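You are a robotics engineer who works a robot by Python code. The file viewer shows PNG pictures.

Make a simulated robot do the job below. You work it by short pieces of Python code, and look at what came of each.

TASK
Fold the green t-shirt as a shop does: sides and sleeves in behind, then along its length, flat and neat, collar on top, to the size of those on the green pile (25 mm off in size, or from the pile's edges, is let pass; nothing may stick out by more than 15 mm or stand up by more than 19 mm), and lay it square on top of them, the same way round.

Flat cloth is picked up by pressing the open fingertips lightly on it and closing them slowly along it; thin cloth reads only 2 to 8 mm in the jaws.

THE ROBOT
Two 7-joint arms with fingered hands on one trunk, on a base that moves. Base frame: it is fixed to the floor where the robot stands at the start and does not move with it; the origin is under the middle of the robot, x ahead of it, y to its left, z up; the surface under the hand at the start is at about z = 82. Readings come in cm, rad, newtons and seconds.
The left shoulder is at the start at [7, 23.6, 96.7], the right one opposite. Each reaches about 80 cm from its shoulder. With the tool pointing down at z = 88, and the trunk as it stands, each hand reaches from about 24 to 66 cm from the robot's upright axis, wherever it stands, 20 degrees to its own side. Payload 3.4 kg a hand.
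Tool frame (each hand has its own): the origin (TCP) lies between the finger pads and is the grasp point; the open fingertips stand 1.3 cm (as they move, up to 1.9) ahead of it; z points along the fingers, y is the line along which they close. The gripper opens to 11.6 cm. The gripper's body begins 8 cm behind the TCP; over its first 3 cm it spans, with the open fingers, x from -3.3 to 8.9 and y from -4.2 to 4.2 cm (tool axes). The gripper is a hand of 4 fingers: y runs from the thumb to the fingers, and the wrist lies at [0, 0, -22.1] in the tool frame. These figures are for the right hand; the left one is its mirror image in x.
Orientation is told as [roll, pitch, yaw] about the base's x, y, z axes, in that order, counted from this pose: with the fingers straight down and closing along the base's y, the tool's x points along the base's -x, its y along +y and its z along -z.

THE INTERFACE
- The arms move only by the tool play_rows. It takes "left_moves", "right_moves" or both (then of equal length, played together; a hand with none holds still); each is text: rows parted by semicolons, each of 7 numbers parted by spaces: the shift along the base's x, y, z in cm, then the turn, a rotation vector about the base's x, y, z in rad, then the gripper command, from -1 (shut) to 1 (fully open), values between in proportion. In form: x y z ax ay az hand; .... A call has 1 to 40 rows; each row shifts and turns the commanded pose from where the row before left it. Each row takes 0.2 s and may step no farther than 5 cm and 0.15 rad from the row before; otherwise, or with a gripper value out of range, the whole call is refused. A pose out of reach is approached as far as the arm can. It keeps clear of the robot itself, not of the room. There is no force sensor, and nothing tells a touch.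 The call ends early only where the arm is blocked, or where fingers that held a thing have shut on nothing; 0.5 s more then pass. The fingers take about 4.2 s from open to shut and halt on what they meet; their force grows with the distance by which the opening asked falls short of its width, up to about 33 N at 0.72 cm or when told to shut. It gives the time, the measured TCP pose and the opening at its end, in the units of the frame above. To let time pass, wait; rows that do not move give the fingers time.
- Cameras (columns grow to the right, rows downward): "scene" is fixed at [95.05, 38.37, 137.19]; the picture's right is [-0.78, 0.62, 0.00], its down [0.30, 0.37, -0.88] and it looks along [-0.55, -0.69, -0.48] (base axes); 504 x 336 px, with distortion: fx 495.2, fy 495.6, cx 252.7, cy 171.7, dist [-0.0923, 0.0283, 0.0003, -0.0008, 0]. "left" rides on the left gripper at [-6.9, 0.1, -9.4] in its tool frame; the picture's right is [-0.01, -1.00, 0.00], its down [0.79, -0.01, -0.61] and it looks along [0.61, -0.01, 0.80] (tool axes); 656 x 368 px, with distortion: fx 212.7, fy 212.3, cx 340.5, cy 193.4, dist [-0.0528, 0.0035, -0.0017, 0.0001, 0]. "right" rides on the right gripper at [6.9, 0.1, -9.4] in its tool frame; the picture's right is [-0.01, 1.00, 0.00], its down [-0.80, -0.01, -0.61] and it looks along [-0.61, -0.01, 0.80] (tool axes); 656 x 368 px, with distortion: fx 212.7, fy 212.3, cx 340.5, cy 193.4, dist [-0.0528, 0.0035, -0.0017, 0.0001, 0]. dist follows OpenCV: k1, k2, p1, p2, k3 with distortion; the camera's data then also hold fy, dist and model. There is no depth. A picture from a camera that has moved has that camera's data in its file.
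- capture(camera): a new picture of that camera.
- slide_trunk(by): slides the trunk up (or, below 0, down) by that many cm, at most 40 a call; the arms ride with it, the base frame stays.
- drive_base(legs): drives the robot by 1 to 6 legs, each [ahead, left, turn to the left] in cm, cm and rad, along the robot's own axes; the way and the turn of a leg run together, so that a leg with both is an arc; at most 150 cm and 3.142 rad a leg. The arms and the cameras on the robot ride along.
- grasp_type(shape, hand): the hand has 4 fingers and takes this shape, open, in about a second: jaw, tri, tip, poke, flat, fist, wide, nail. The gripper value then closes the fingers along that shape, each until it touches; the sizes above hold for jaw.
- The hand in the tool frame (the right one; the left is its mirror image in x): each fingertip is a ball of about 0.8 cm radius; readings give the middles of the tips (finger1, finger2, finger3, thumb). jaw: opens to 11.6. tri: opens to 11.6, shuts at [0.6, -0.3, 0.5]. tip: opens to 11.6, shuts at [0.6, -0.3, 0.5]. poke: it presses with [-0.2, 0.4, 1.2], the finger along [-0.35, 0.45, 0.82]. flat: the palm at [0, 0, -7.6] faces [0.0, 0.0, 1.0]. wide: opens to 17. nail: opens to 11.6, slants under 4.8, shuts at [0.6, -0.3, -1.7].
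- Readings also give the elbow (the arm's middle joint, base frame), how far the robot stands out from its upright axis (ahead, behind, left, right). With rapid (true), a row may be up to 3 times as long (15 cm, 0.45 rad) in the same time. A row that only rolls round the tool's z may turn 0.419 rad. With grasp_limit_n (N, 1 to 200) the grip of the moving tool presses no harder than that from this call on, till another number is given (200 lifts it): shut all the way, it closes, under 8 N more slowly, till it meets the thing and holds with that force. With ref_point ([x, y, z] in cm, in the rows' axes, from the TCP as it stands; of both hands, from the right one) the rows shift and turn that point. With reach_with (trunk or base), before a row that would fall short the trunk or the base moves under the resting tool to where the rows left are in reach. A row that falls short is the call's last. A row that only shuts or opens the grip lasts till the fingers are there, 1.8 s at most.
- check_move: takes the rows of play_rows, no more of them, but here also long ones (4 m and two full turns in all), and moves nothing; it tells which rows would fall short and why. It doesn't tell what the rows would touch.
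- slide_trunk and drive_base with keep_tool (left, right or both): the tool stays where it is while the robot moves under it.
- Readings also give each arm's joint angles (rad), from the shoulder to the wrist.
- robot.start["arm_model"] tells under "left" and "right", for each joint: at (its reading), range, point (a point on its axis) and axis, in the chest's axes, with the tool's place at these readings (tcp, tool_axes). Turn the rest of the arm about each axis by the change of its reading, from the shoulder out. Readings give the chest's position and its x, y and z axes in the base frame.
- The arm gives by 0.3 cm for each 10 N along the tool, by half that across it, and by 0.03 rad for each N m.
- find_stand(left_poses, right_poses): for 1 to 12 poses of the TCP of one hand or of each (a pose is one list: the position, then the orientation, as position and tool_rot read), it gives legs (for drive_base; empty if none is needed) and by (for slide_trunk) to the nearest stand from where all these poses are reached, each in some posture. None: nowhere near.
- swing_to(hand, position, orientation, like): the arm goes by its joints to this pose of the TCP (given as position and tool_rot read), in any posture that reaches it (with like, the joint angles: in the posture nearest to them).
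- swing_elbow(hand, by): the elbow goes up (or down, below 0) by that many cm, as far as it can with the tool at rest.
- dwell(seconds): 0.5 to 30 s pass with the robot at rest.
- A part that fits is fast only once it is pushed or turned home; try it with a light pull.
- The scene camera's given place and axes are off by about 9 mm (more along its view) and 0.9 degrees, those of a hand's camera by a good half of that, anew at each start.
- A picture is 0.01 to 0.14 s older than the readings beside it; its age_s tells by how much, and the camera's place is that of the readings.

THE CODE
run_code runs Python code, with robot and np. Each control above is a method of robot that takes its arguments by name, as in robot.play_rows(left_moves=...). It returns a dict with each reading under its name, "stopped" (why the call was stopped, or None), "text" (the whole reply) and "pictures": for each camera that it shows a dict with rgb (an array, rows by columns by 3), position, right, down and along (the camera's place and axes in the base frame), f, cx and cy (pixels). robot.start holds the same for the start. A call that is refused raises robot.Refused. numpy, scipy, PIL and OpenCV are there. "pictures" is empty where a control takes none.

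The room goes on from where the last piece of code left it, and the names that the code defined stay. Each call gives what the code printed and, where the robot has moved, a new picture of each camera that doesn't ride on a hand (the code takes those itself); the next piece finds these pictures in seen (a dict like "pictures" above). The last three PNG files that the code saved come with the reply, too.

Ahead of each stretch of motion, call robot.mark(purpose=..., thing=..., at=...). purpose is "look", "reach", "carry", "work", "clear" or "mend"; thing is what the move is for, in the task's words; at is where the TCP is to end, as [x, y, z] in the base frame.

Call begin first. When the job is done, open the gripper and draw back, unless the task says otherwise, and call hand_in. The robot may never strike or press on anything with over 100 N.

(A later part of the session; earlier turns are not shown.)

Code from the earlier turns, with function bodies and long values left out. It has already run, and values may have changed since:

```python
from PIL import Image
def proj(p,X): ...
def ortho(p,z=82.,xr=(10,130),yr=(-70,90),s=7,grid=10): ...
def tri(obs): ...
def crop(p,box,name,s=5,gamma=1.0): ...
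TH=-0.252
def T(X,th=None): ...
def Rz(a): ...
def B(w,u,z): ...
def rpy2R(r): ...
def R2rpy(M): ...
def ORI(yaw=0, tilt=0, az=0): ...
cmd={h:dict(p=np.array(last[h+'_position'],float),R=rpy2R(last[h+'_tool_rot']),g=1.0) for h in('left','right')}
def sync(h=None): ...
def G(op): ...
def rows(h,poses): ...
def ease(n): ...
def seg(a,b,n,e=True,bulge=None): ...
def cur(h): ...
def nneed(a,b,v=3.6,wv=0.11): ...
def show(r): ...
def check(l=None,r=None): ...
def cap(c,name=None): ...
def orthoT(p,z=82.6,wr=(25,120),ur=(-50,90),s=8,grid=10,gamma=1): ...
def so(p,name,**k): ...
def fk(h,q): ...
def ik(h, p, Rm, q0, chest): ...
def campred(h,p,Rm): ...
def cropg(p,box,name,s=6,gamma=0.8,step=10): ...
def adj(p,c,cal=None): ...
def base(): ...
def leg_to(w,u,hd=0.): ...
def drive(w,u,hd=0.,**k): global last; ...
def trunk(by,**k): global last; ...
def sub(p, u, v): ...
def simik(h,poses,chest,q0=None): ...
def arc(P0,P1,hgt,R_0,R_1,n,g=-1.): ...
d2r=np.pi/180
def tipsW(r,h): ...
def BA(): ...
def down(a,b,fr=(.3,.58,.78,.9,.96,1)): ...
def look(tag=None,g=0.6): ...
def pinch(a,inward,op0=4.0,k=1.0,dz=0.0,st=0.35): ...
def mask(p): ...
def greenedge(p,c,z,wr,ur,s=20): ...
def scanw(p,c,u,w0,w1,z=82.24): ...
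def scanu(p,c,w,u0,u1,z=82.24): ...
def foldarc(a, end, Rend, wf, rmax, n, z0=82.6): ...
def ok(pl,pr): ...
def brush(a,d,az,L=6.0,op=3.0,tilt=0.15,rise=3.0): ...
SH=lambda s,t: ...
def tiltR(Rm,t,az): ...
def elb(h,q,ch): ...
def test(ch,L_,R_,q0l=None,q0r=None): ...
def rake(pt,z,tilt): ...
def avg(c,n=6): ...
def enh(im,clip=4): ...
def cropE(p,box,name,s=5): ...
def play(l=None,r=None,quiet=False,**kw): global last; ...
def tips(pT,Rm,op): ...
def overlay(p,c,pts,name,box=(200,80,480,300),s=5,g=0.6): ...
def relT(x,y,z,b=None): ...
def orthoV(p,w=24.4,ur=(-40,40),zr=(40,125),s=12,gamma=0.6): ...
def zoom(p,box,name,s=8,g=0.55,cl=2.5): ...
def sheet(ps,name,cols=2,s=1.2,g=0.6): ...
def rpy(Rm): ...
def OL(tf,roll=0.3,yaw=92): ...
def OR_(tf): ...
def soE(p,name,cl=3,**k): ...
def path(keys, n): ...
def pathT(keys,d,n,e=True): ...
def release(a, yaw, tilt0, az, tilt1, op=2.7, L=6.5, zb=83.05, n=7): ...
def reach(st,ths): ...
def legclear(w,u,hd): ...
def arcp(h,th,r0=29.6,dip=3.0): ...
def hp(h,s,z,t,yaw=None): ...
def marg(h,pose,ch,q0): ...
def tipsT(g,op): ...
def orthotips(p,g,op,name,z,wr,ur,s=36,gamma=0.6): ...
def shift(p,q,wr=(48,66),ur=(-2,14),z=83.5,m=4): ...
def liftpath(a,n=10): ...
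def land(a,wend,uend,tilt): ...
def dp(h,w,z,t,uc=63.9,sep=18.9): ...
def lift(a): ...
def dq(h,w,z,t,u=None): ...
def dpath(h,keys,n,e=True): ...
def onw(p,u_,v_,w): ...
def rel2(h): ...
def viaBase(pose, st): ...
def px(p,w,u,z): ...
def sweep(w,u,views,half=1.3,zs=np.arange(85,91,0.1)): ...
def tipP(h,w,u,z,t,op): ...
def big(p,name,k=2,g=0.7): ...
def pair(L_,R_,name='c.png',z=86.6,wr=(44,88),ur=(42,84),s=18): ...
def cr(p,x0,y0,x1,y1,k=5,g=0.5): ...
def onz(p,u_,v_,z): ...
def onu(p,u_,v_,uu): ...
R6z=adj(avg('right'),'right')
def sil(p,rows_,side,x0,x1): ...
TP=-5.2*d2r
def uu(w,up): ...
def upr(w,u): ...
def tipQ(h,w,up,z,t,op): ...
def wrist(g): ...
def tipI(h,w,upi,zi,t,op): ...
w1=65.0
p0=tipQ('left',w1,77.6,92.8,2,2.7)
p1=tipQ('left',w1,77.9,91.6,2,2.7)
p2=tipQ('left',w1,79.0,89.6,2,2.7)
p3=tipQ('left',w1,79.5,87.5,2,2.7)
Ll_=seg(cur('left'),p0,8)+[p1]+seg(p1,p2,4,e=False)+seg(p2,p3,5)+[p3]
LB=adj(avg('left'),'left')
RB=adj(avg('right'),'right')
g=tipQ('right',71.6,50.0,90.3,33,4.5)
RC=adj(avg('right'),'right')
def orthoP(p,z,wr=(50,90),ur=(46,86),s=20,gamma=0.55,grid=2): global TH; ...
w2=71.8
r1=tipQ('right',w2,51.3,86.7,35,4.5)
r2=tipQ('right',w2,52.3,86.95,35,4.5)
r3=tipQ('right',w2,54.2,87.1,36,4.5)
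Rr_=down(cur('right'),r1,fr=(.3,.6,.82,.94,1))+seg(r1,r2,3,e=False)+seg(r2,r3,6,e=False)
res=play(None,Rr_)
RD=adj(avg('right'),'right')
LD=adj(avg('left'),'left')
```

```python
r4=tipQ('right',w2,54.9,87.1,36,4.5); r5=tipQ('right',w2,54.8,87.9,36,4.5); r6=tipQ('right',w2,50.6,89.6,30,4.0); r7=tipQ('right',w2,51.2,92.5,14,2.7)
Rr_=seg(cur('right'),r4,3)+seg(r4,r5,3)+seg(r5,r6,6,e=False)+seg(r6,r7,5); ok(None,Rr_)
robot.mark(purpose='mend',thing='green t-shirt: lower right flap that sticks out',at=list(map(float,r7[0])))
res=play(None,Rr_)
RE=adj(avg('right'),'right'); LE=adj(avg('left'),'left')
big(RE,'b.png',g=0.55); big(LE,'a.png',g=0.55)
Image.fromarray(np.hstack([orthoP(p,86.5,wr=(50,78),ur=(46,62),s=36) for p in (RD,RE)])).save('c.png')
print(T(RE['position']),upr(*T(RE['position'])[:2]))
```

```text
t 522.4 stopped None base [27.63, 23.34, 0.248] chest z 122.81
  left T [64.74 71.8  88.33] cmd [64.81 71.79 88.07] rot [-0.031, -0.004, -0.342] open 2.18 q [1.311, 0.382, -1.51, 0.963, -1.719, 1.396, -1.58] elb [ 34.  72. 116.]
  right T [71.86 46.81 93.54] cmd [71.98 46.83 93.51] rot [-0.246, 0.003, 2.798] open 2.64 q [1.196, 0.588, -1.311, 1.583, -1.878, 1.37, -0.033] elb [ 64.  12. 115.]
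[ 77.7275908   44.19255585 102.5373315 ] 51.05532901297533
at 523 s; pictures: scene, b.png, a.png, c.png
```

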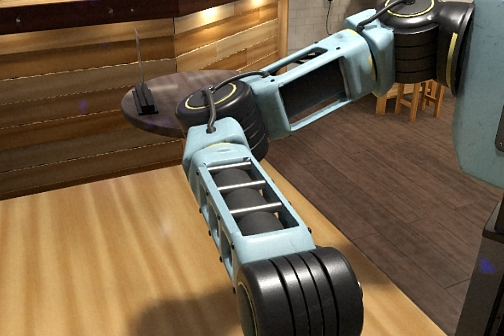

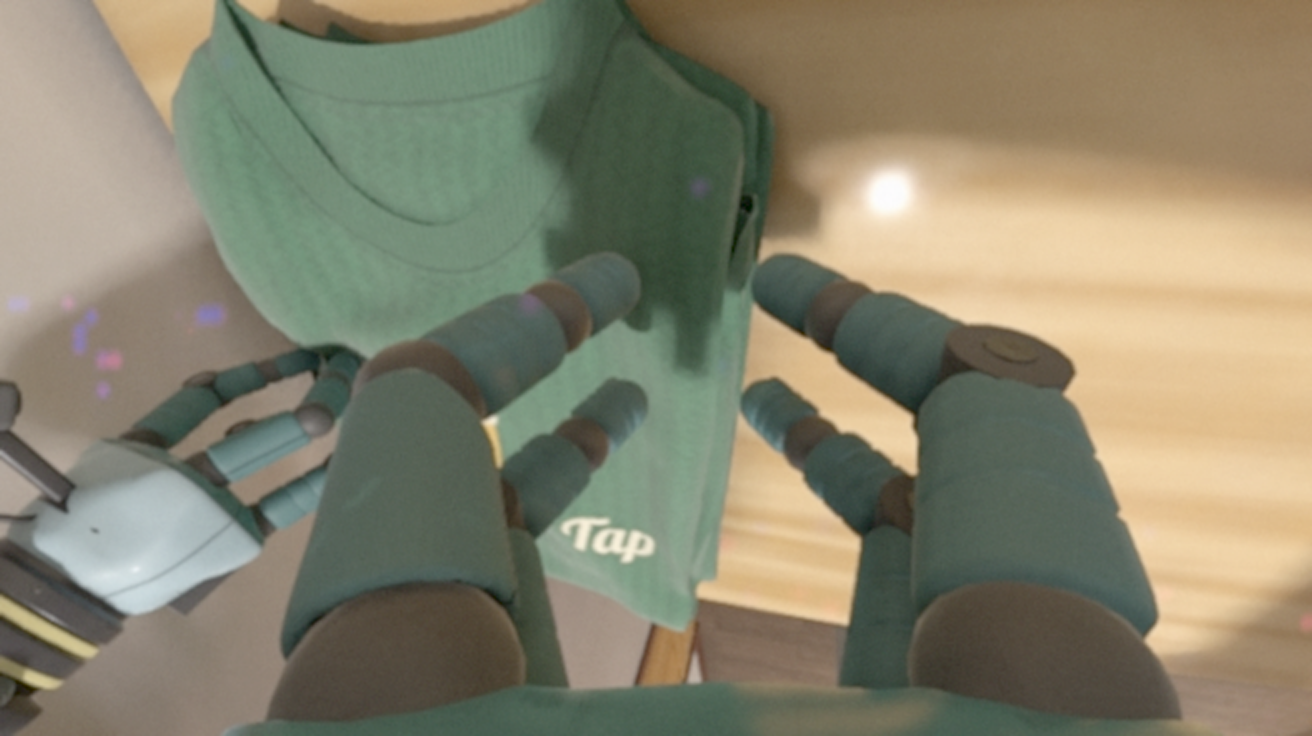

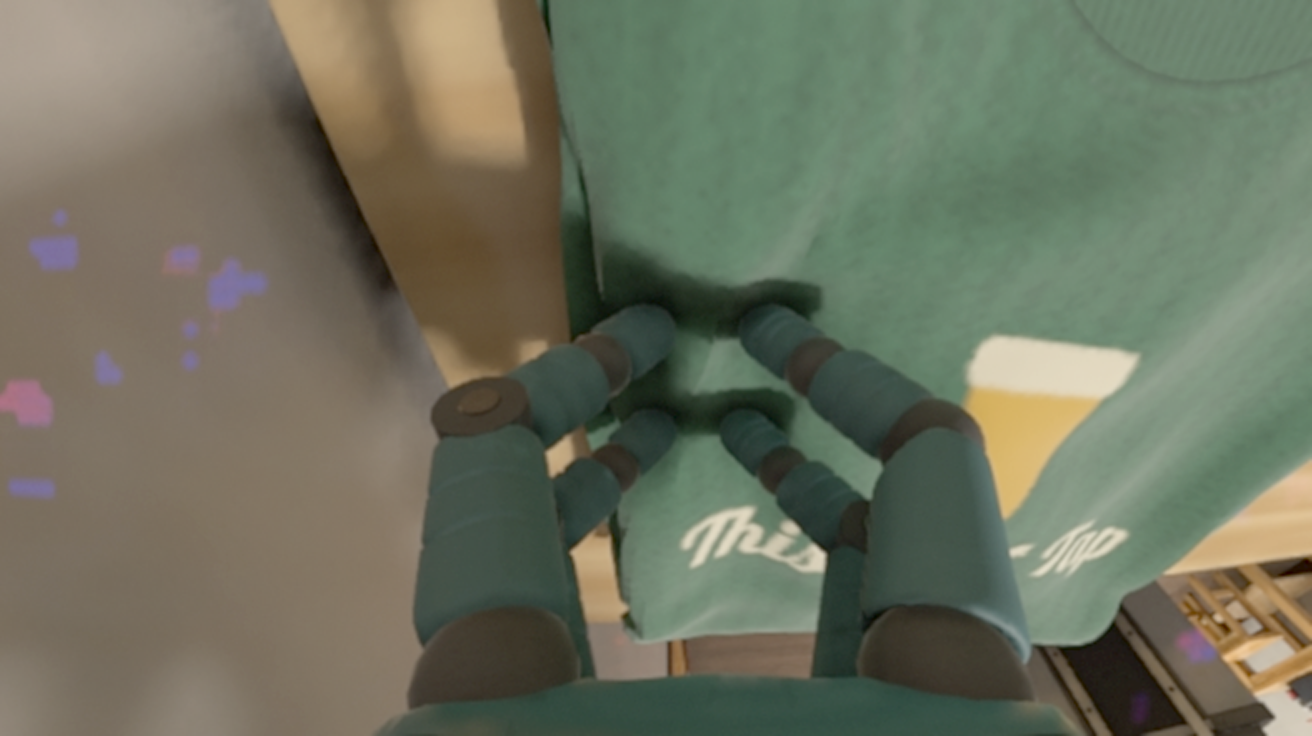

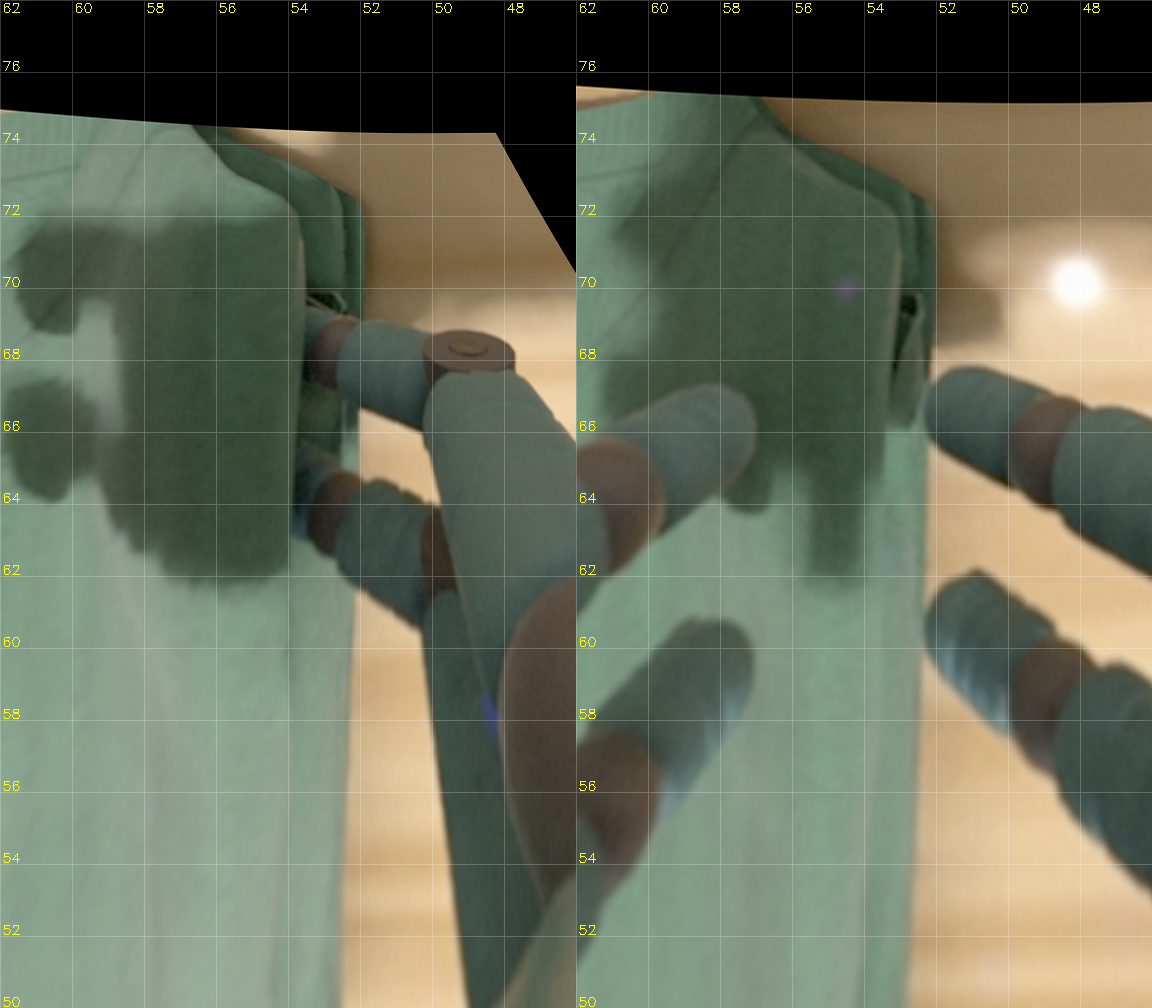

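```python
print(res['left_fingertips'],res['left_opening'],cmd['left']['g'],G(2.7)); print(res['text'][:1200])
LE2=adj(avg('left'),'left')
Image.fromarray(np.hstack([orthoP(p,87.3,wr=(40,68),ur=(68,84),s=30) for p in (LD,LE,LE2)])).save('c.png')
```

```text
[[-1.89, 1.37, 0.29], [1.96, 1.39, 0.29], [1.92, -1.26, 0.31], [-1.91, -1.71, 0.35]] 2.18 -0.5344827586206896 -0.5344827586206896
time: 522.4
left_position: [80.6, 53.39, 88.33]
left_tool_rot: [-0.031, -0.004, -0.342]
left_opening: 2.18
left_shape: jaw
left_fingertips: [[-1.89, 1.37, 0.29], [1.96, 1.39, 0.29], [1.92, -1.26, 0.31], [-1.91, -1.71, 0.35]]
left_joint angles: [1.311, 0.382, -1.51, 0.963, -1.719, 1.396, -1.58]
left_elbow: [51.3, 61.3, 116.2]
right_position: [81.26, 27.41, 93.54]
right_tool_rot: [-0.246, 0.003, 2.798]
right_opening: 2.64
right_shape: jaw
right_fingertips: [[1.92, 2.09, 0.38], [-1.88, 2.06, 0.37], [-1.84, -2.1, 0.36], [1.86, -2.02, 0.43]]
right_joint angles: [1.196, 0.588, -1.311, 1.583, -1.878, 1.37, -0.033]
right_elbow: [65.3, -4.9, 114.6]
right joints allow a turn about the tool's z of: [3.142, -2.967]
trunk travel left (down, up): [-73.5, 20.5]
robot x, y, heading: [27.63, 23.34, 0.248]
stands out: [68.0, 26.0, 38.0, 44.0]
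chest position: [27.77, 23.14, 122.81]
chest axes: [[0.9692, 0.2461, -0.003], [-0.2461, 0.9692, 0.0003], [0.003, 0.0005, 1.0]]
at 523 s; pictures: c.png
```

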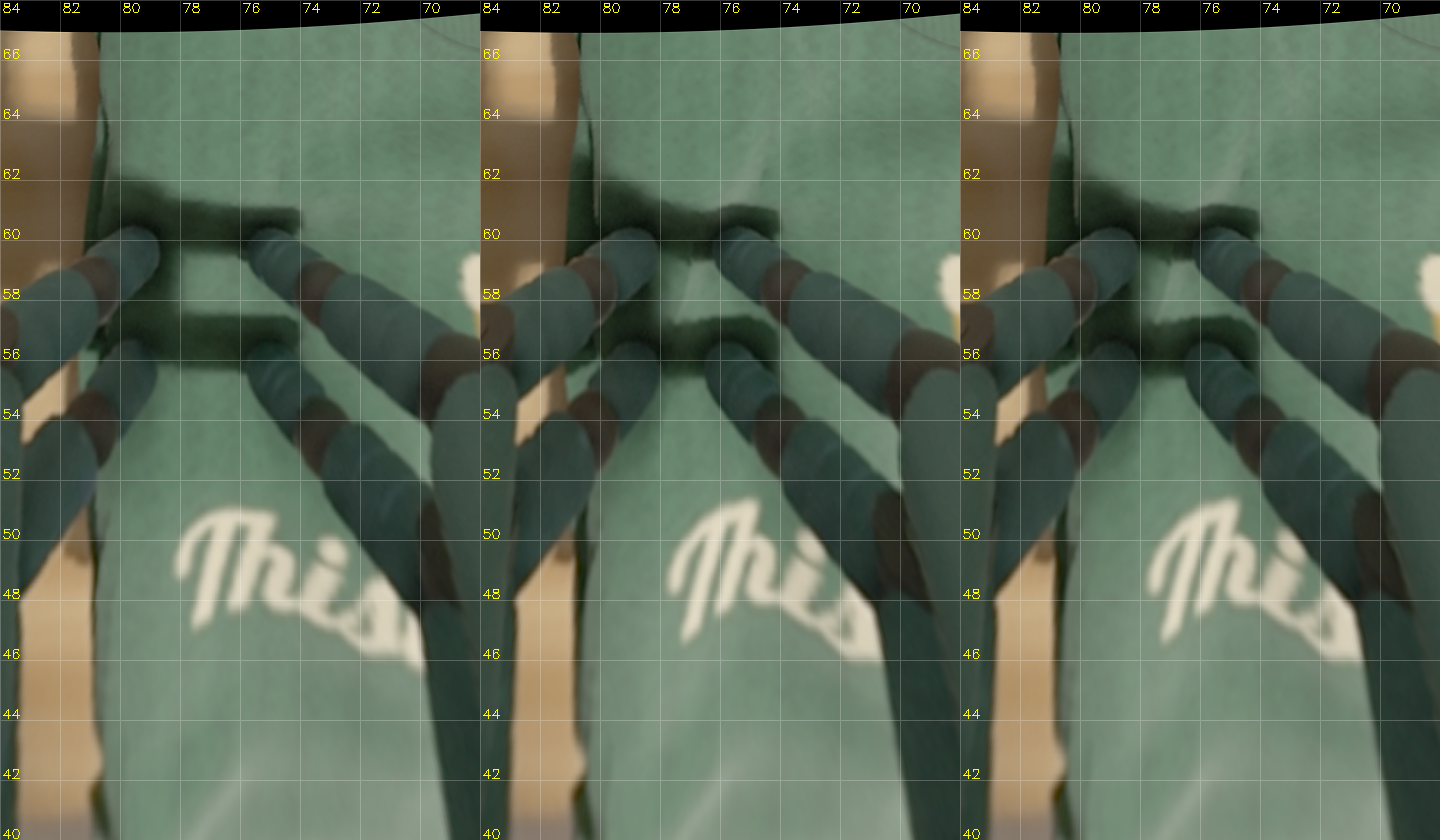

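```python
lc=cur('left'); lo=(lc[0],lc[1],G(3.0)); lu=(lc[0]+B(0,0,2.6),lc[1],G(3.0))
lv=(B(70,72.5,97),ORI(TP,24*d2r,0),G(4.0))
Ll_=[lo]*4+seg(lo,lu,4,e=False)+seg(lu,lv,12)
w3=72.0
p0=tipQ('right',w3,54.3,91.2,3,2.7); p2=tipQ('right',w3,54.1,89.3,3,2.7); p3=tipQ('right',w3,53.9,87.6,3,2.7); pu=tipQ('right',w3,53.9,90.4,3,2.7)
rv=(B(71,45,97),ORI(np.pi+TP,20*d2r,25*d2r),G(4.0))
Rr_=seg(cur('right'),p0,5)+seg(p0,p2,3,e=False)+seg(p2,p3,4)+[p3]+seg(p3,pu,4,e=False)+seg(pu,rv,7)
Ll_+=[lv]*(len(Rr_)-len(Ll_)); ok(Ll_,Rr_); print(wrist(lv),wrist(rv))
robot.mark(purpose='mend',thing='green t-shirt: pat the right shoulder flat',at=list(map(float,rv[0])))
res=play(Ll_,Rr_,grasp_limit_n=200); print(res['left_fingertips'],res['right_fingertips'])
RF=adj(avg('right'),'right'); LF=adj(avg('left'),'left')
big(RF,'b.png',g=0.55); big(LF,'a.png',g=0.55)
Image.fromarray(np.hstack([orthoP(p,87.5,wr=(36,80),ur=(47,86),s=20) for p in (LF,RF)])).save('c.png')
print(T(LF['position']),T(RF['position']))
```

```text
[ 61.   72.5 117.2] [ 64.1  41.8 117.8]
t 528.7 stopped None base [27.63, 23.34, 0.248] chest z 122.81
  left T [69.91 72.53 97.04] cmd [70.  72.5 97. ] rot [0.04, -0.415, -0.351] open 3.67 q [1.368, 0.592, -1.426, 1.318, -1.838, 1.148, -1.426] elb [ 30.  76. 118.]
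  right T [70.87 45.02 97.03] cmd [71. 45. 97.] rot [-0.18, 0.3, 2.775] open 4.05 q [1.307, 0.616, -1.422, 1.847, -2.115, 1.518, 0.227] elb [ 65.  11. 117.]
[[-1.9, 2.66, 0.55], [1.87, 2.73, 0.5], [1.91, -2.72, 0.52], [-1.76, -2.83, 0.52]] [[1.96, 2.73, 0.47], [-1.92, 2.76, 0.51], [-1.91, -2.86, 0.49], [1.77, -2.87, 0.55]]
[ 73.04351317  72.3825028  109.16404798] [ 73.82701619  43.20406091 107.50615179]
at 529 s; pictures: scene, b.png, a.png, c.png
```

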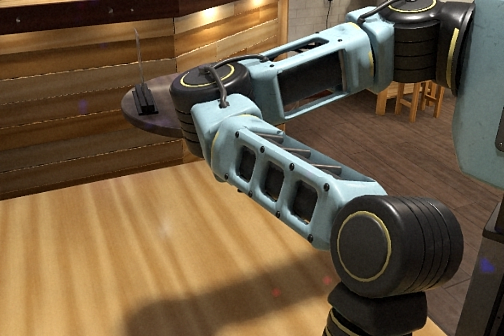

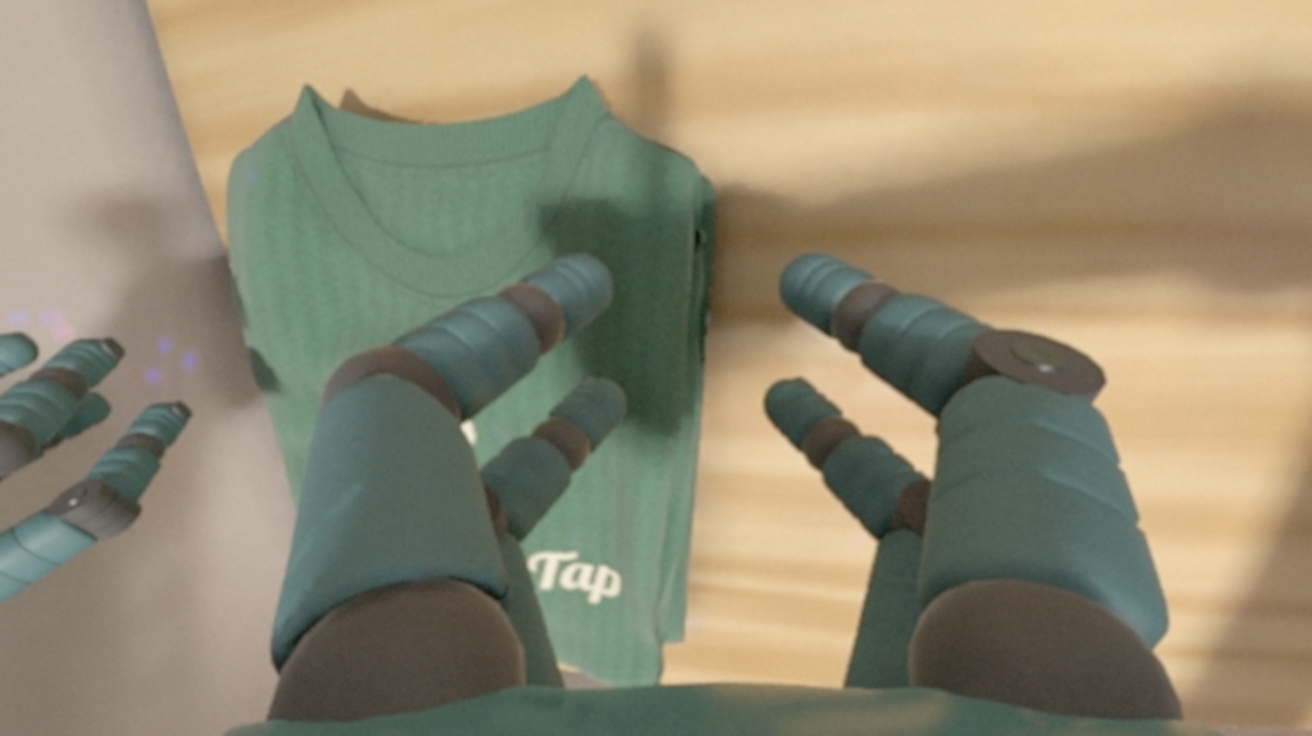

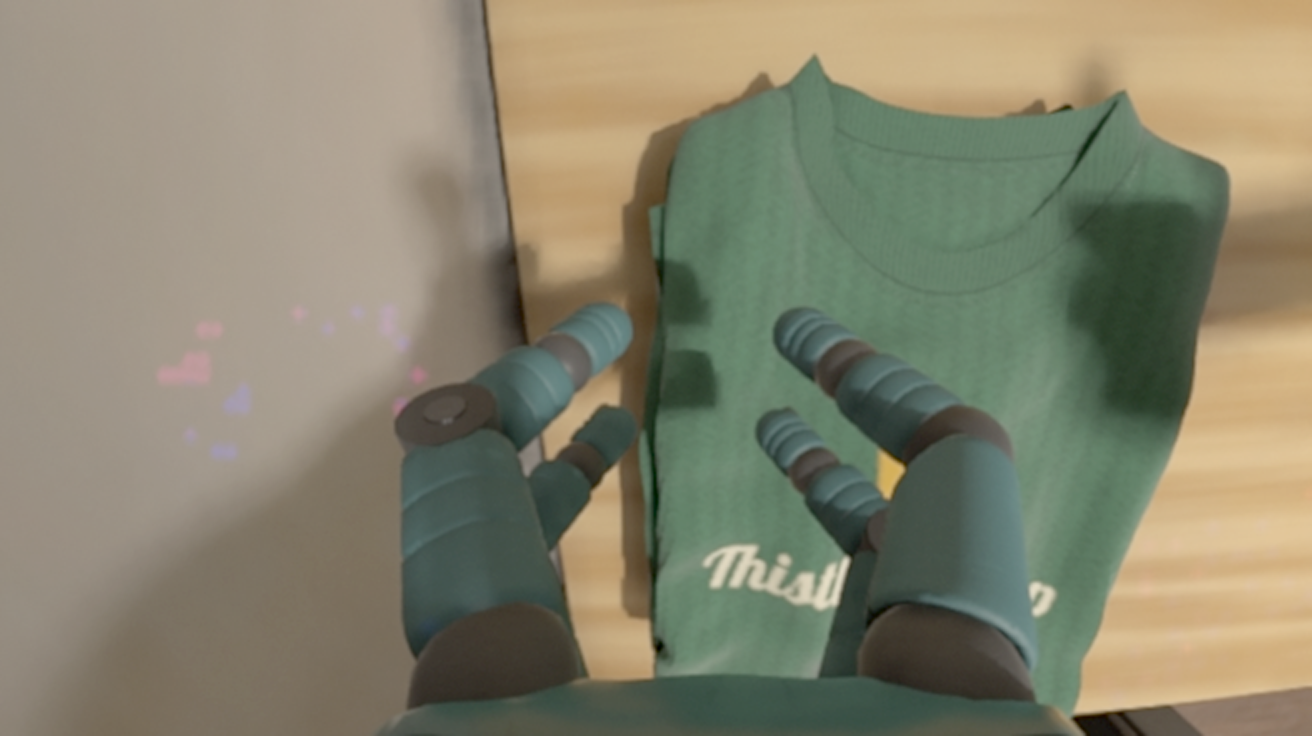

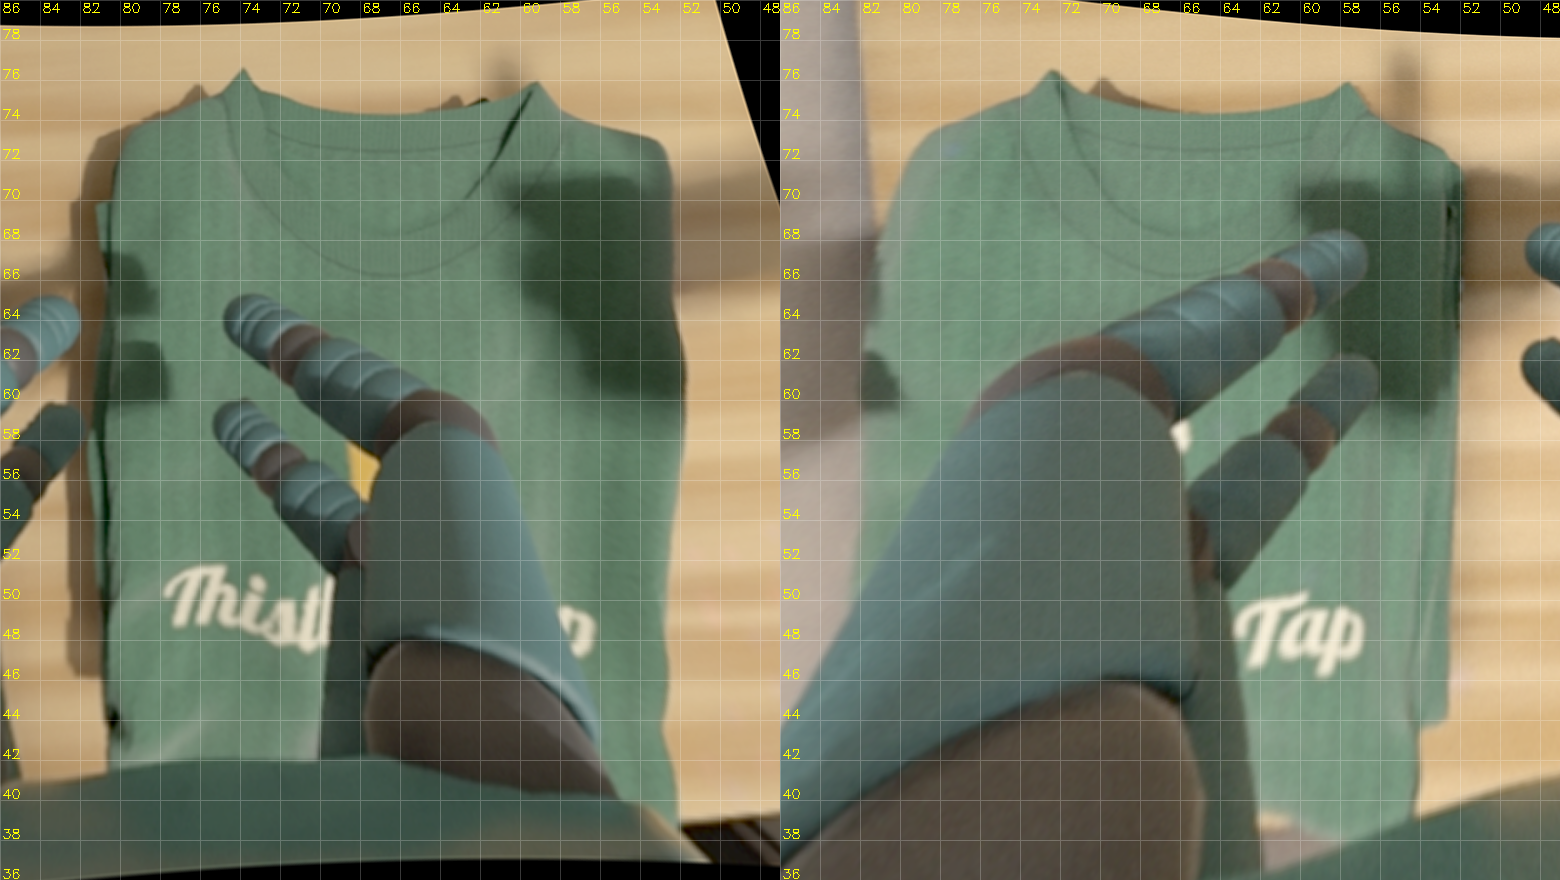

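```python
def tipY(h,w,u,z,t,op,yaw):
    sg=1 if h=='left' else -1; t*=d2r
    Rm=ORI((0 if h=='left' else np.pi)+yaw,t,-sg*np.pi/2+yaw); y=op/2+0.8; d=-sg*(y*np.cos(t)-0.5*np.sin(t))
    return (B(w-np.sin(yaw)*d,u+np.cos(yaw)*d,z+y*np.sin(t)+0.5*np.cos(t)),Rm,G(op))
s0=tipY('right',73,42.4,87.5,45,9.8,TP); s1=tipY('right',73,43.3,83.5,45,10,TP); s2=tipY('right',73,44.6,83.5,45,10,TP); s3=tipY('right',73.3,47.8,83.5,45,10,-0.01)
Rr_=seg(cur('right'),s0,12)+seg(s0,s1,4)+seg(s1,s2,3,e=False)+seg(s2,s3,10); ok(None,Rr_)
print(min(min(t[2] for t in tipsT(g_,(g_[2]+1)*5.8) if upr(*t[:2])>51) if any(upr(*t[:2])>51 for t in tipsT(g_,(g_[2]+1)*5.8)) else 99 for g_ in Rr_[:17]))
robot.mark(purpose='mend',thing='green pile: push it back to its place',at=list(map(float,s3[0])))
res=play(None,Rr_); print(res['right_fingertips'])
RG=adj(avg('right'),'right'); LG=adj(avg('left'),'left')
big(RG,'b.png',g=0.55); big(LG,'a.png',g=0.55)
pair(LG,RG,z=86.5,wr=(42,86),ur=(44,84),s=19)
```

```text
91.70243866176395
t 534.9 stopped None base [27.63, 23.34, 0.248] chest z 122.83
  left T [69.91 72.49 97.08] cmd [70.  72.5 97. ] rot [0.04, -0.415, -0.351] open 3.67 q [1.368, 0.592, -1.426, 1.319, -1.838, 1.148, -1.424] elb [ 30.  76. 118.]
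  right T [73.36 51.44 87.97] cmd [73.34 51.55 87.95] rot [-0.782, 0.003, 2.876] open 9.95 q [0.969, 0.686, -1.325, 1.506, -1.73, 0.648, -0.421] elb [ 62.   8. 110.]
[[1.9, 5.82, 0.43], [-1.93, 5.81, 0.53], [-1.88, -5.85, 0.51], [1.75, -5.79, 0.45]]
at 535 s; pictures: scene, b.png, a.png, c.png
```

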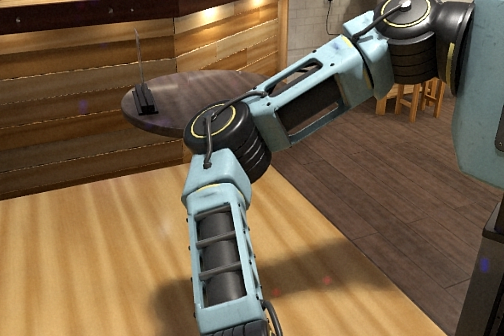

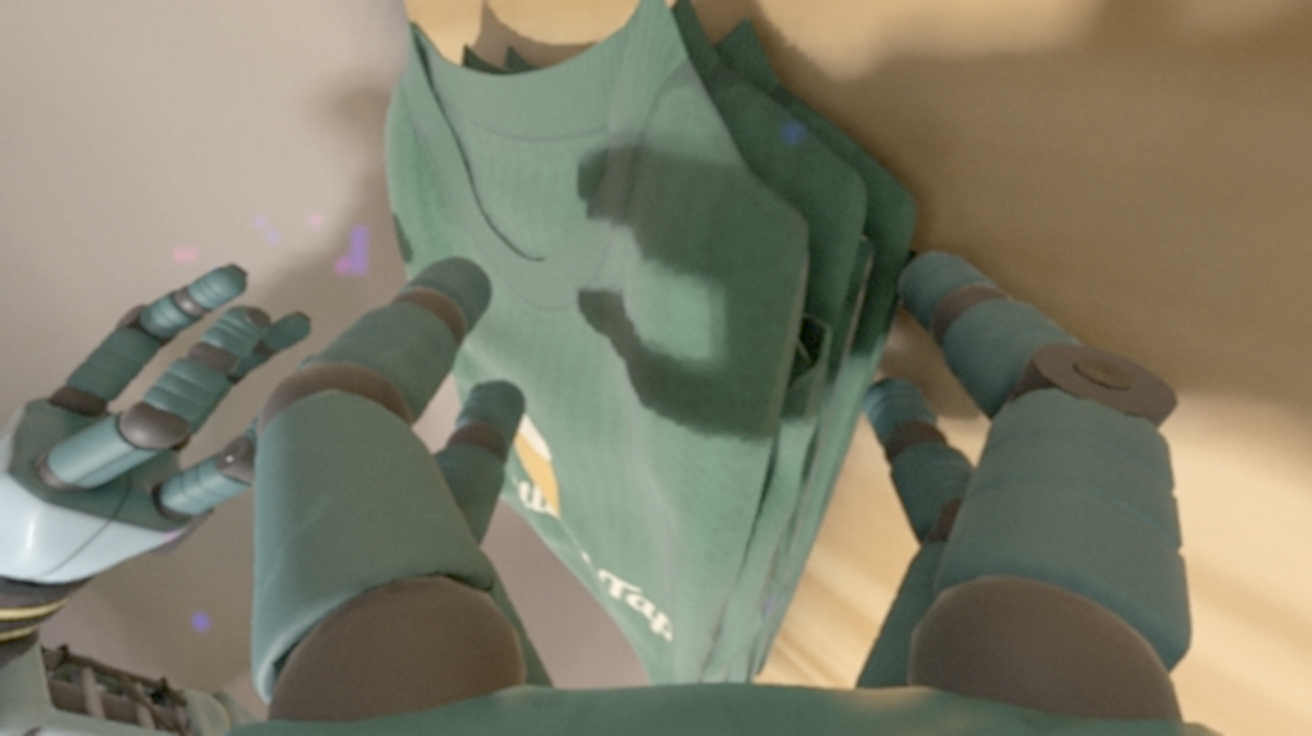

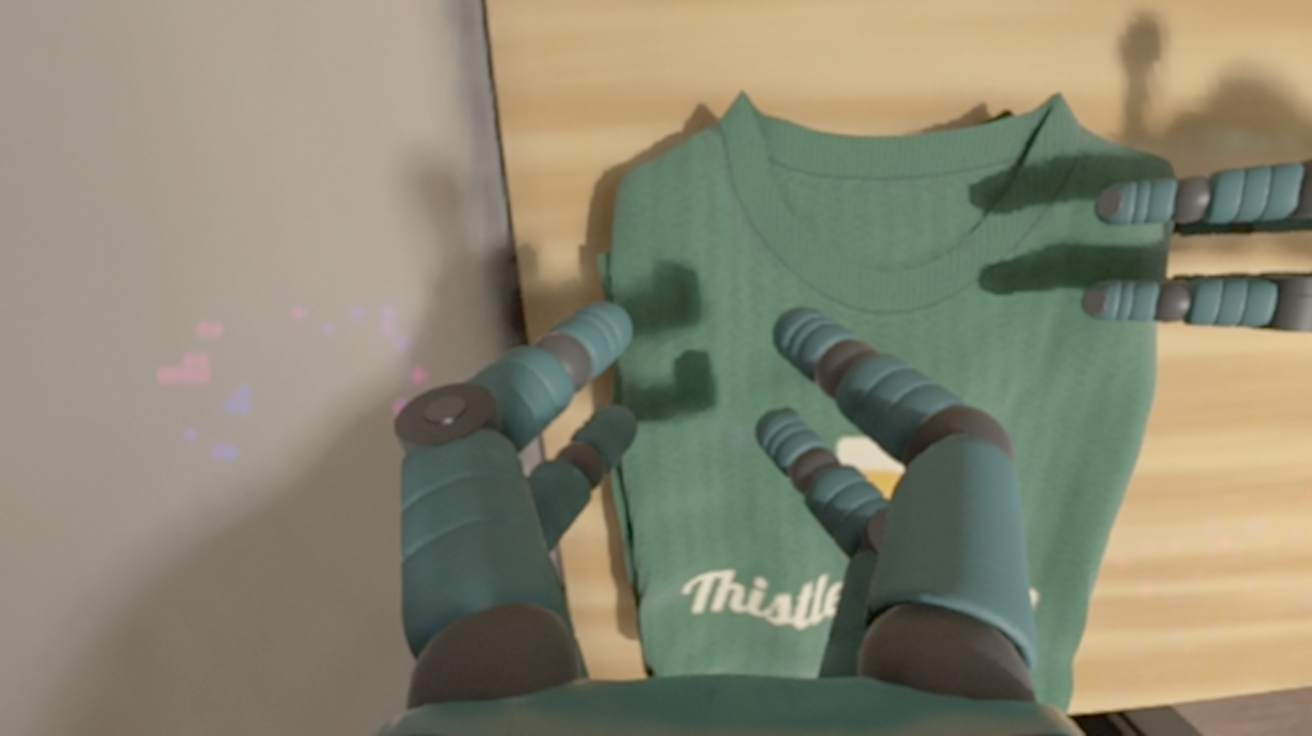

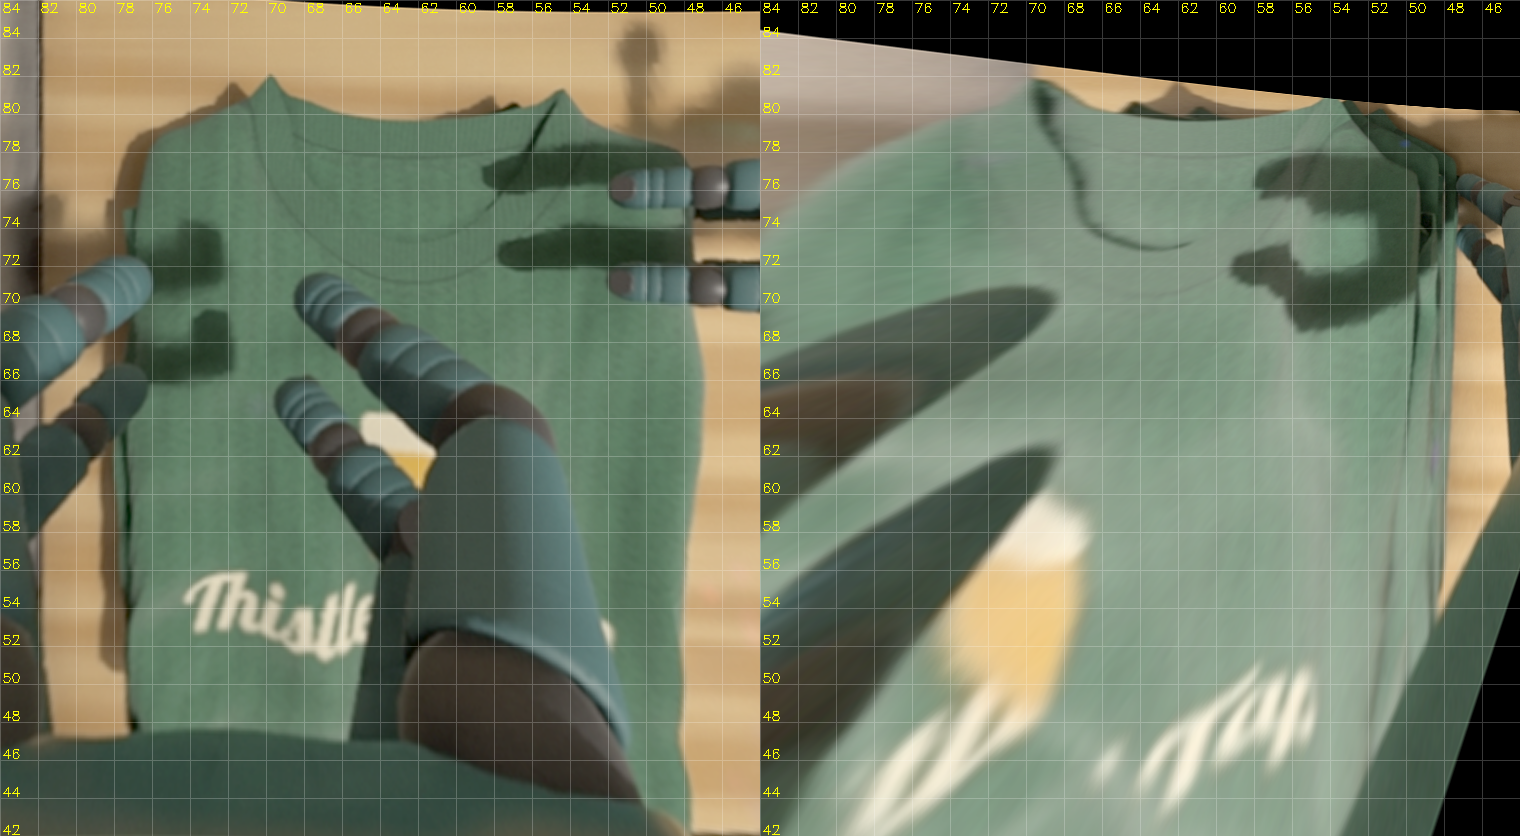

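```python
s4=tipY('right',73.3,45.2,84.3,45,10,-0.01); rv=(B(70,48.5,99),ORI(np.pi,22*d2r,15*d2r),G(11.6))
Rr_=seg(cur('right'),s4,4,e=False)+seg(s4,rv,12,bulge=B(0,-2,2)); ok(None,Rr_)
print([min([t[2] for t in tipsT(g_,(g_[2]+1)*5.8) if t[1]>47.5] or [99]).round(1) if any(t[1]>47.5 for t in tipsT(g_,(g_[2]+1)*5.8)) else 99 for g_ in Rr_])
lc=cur('left'); Ll_=seg(lc,(lc[0]+B(0,-2,2),lc[1],G(11.6)),len(Rr_)); ok(Ll_,Rr_)
robot.mark(purpose='clear',thing='green t-shirt on the pile',at=list(map(float,rv[0])))
res=play(Ll_,Rr_)
RH=adj(avg('right',10),'right'); LH=adj(avg('left',10),'left')
big(RH,'b.png',g=0.6); big(LH,'a.png',g=0.6)
pair(LH,RH,z=88,wr=(42,86),ur=(44,84),s=19)
print(T(LH['position']),T(RH['position']))
```

```text
[np.float64(91.9), np.float64(92.1), np.float64(92.3), np.float64(92.5), np.float64(93.2), np.float64(94.1), np.float64(95.1), np.float64(96.1), np.float64(97.0), np.float64(97.7), np.float64(98.3), np.float64(98.6), np.float64(98.7), np.float64(98.7), np.float64(98.6), np.float64(98.5)]
t 538.7 stopped None base [27.63, 23.34, 0.248] chest z 122.88
  left T [69.93 70.53 99.04] cmd [70.  70.5 99. ] rot [0.04, -0.417, -0.351] open 11.59 q [1.4, 0.583, -1.421, 1.377, -1.847, 1.194, -1.36] elb [ 31.  76. 119.]
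  right T [69.98 48.48 99.05] cmd [70.  48.5 99. ] rot [-0.108, 0.375, 2.871] open 11.44 q [1.408, 0.457, -1.487, 1.749, -2.103, 1.583, 0.201] elb [ 65.  16. 119.]
[ 73.05980912  70.39366797 111.16418821] [ 72.27285378  47.66041089 109.80581558]
at 539 s; pictures: scene, b.png, a.png, c.png
```

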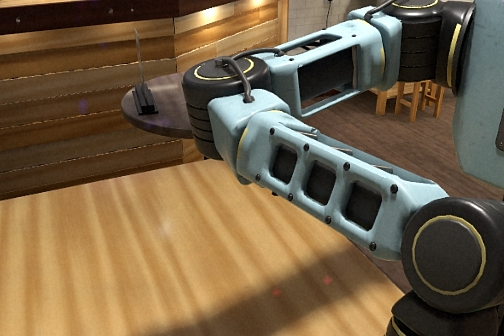

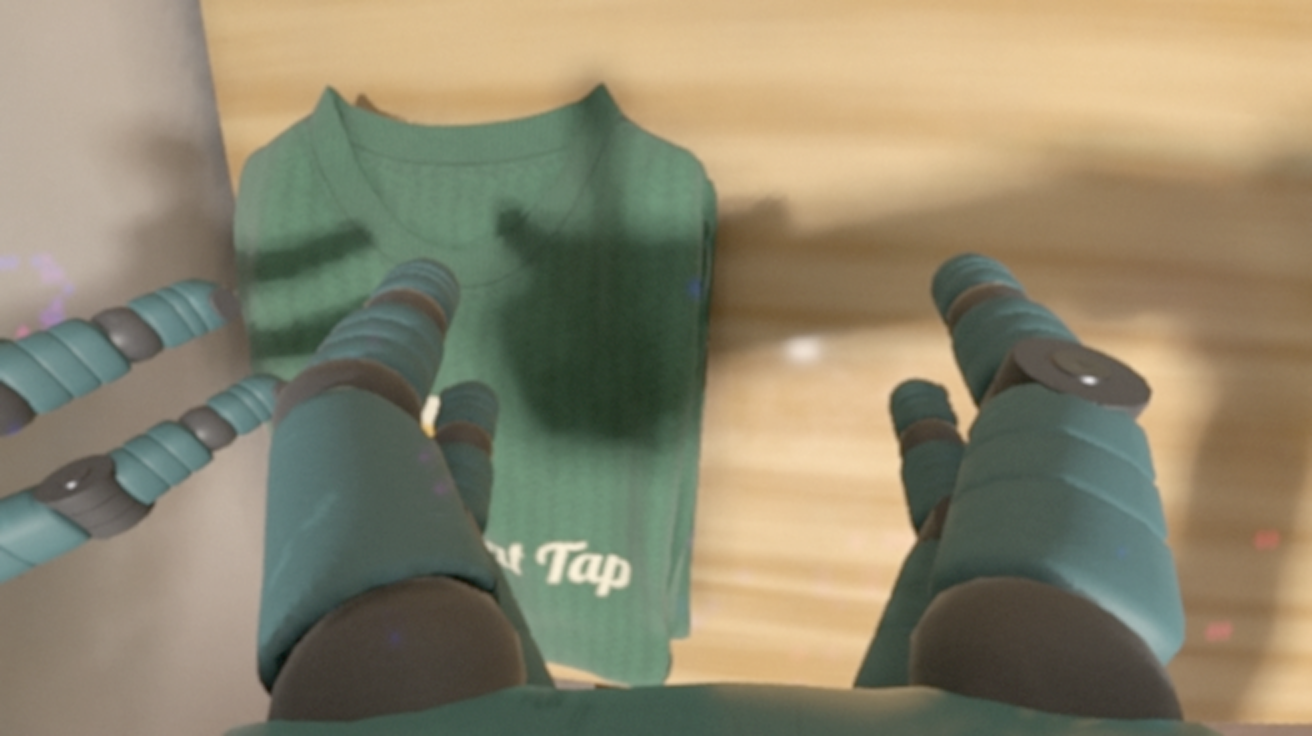

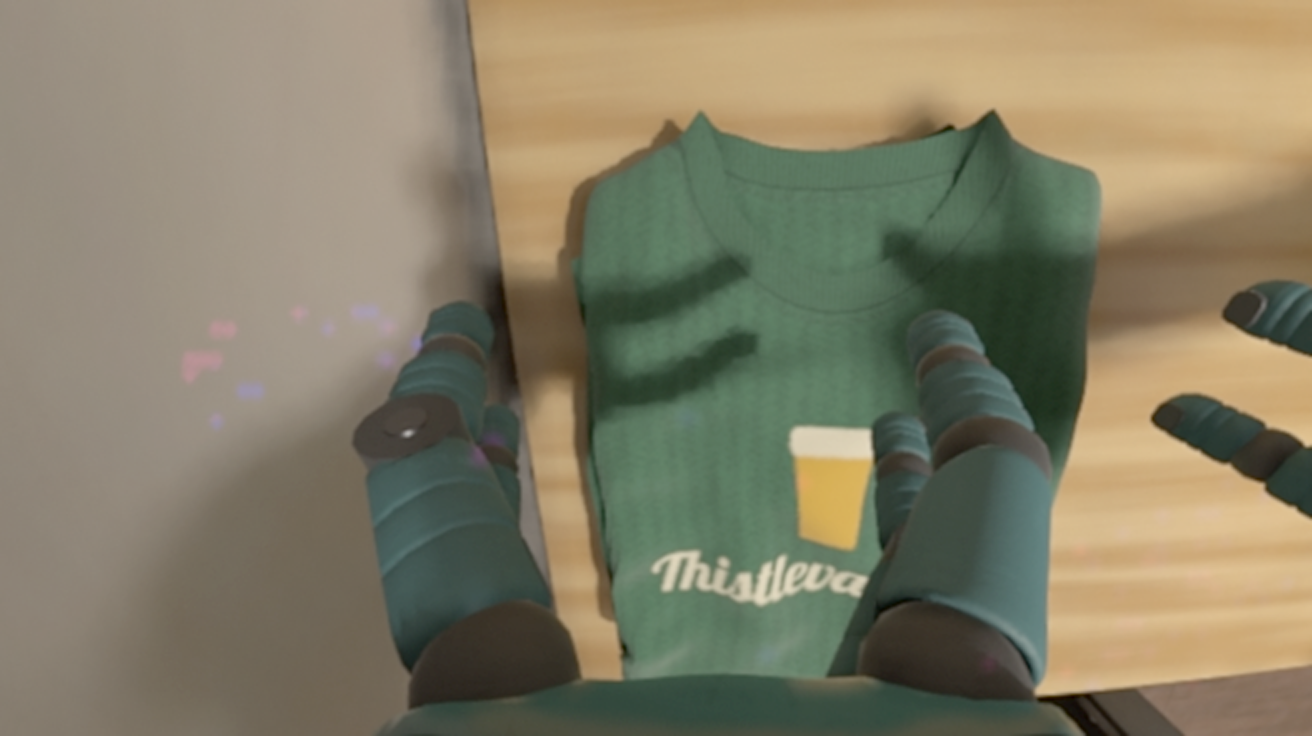

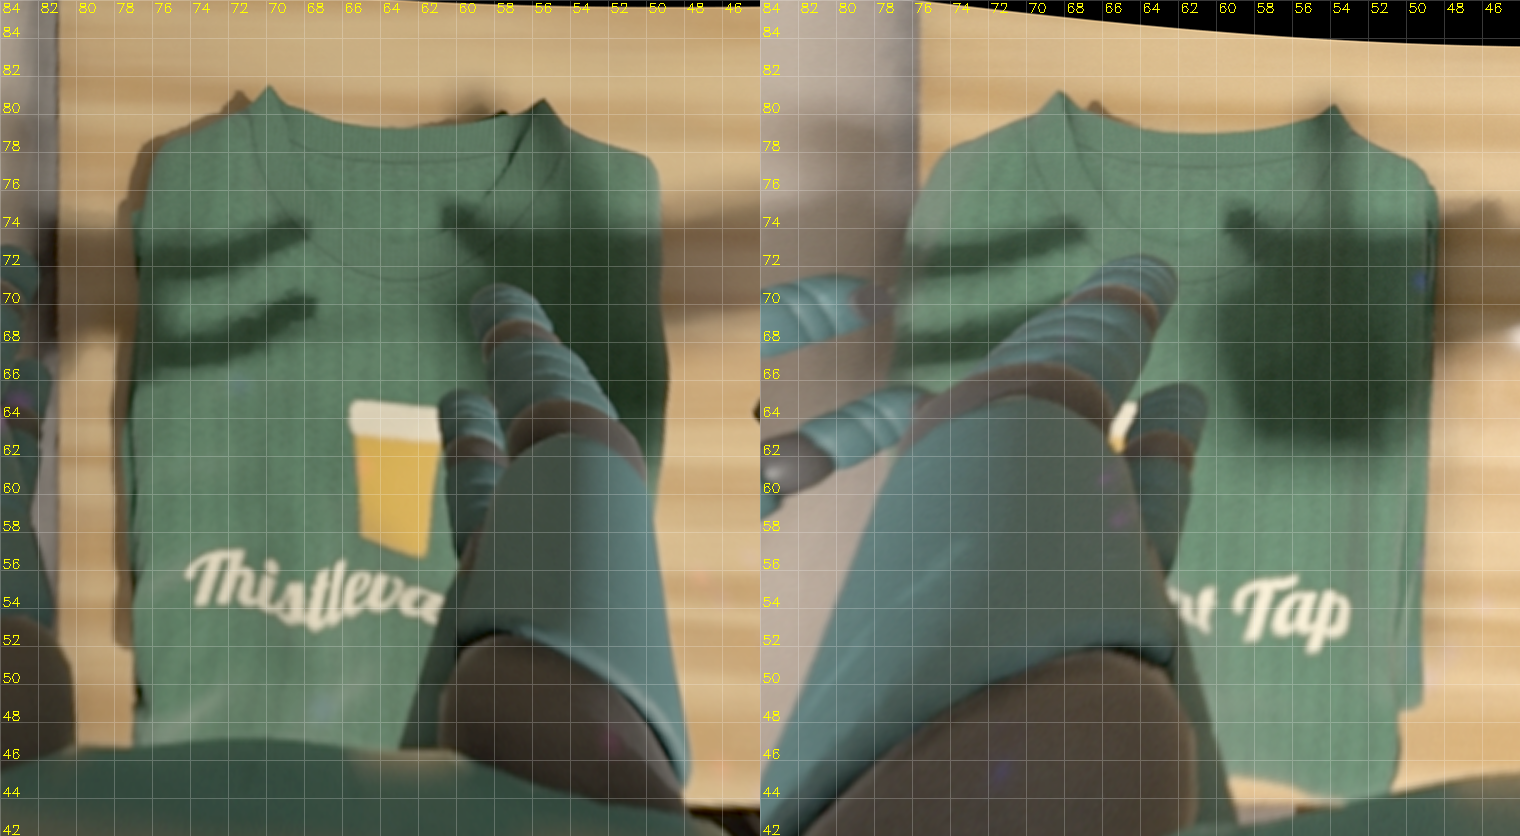

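```python
robot.mark(purpose='clear',thing='green t-shirt on the pile',at=list(map(float,cmd['left']['p']+B(-16,0,0))))
b=base(); drive(b[0]-16,b[1]-0.5,b[2])
RI=adj(avg('right',10),'right'); LI=adj(avg('left',10),'left')
big(RI,'b.png',g=0.6); big(LI,'a.png',g=0.6)
pair(LI,RI,z=88,wr=(38,72),ur=(44,84),s=19)
print(T(LI['position']),T(RI['position']))
```

```text
t 540.6 stopped None base [11.5, 26.55, 0.251] chest z 122.88
  left T [53.58 69.78 99.19] cmd [53.58 69.78 99.19] rot [0.042, -0.419, -0.353] open 11.59 q [1.4, 0.586, -1.421, 1.381, -1.847, 1.194, -1.358] elb [ 14.  75. 119.]
  right T [53.63 47.71 99.16] cmd [53.63 47.71 99.16] rot [-0.105, 0.375, 2.871] open 11.44 q [1.41, 0.454, -1.487, 1.747, -2.101, 1.587, 0.201] elb [ 49.  15. 119.]
base T [ 4.517 28.579  0.503]
[ 56.70242572  69.62970432 111.30577878] [ 55.88818383  46.88982738 109.93379561]
at 541 s; pictures: scene, b.png, a.png, c.png
```

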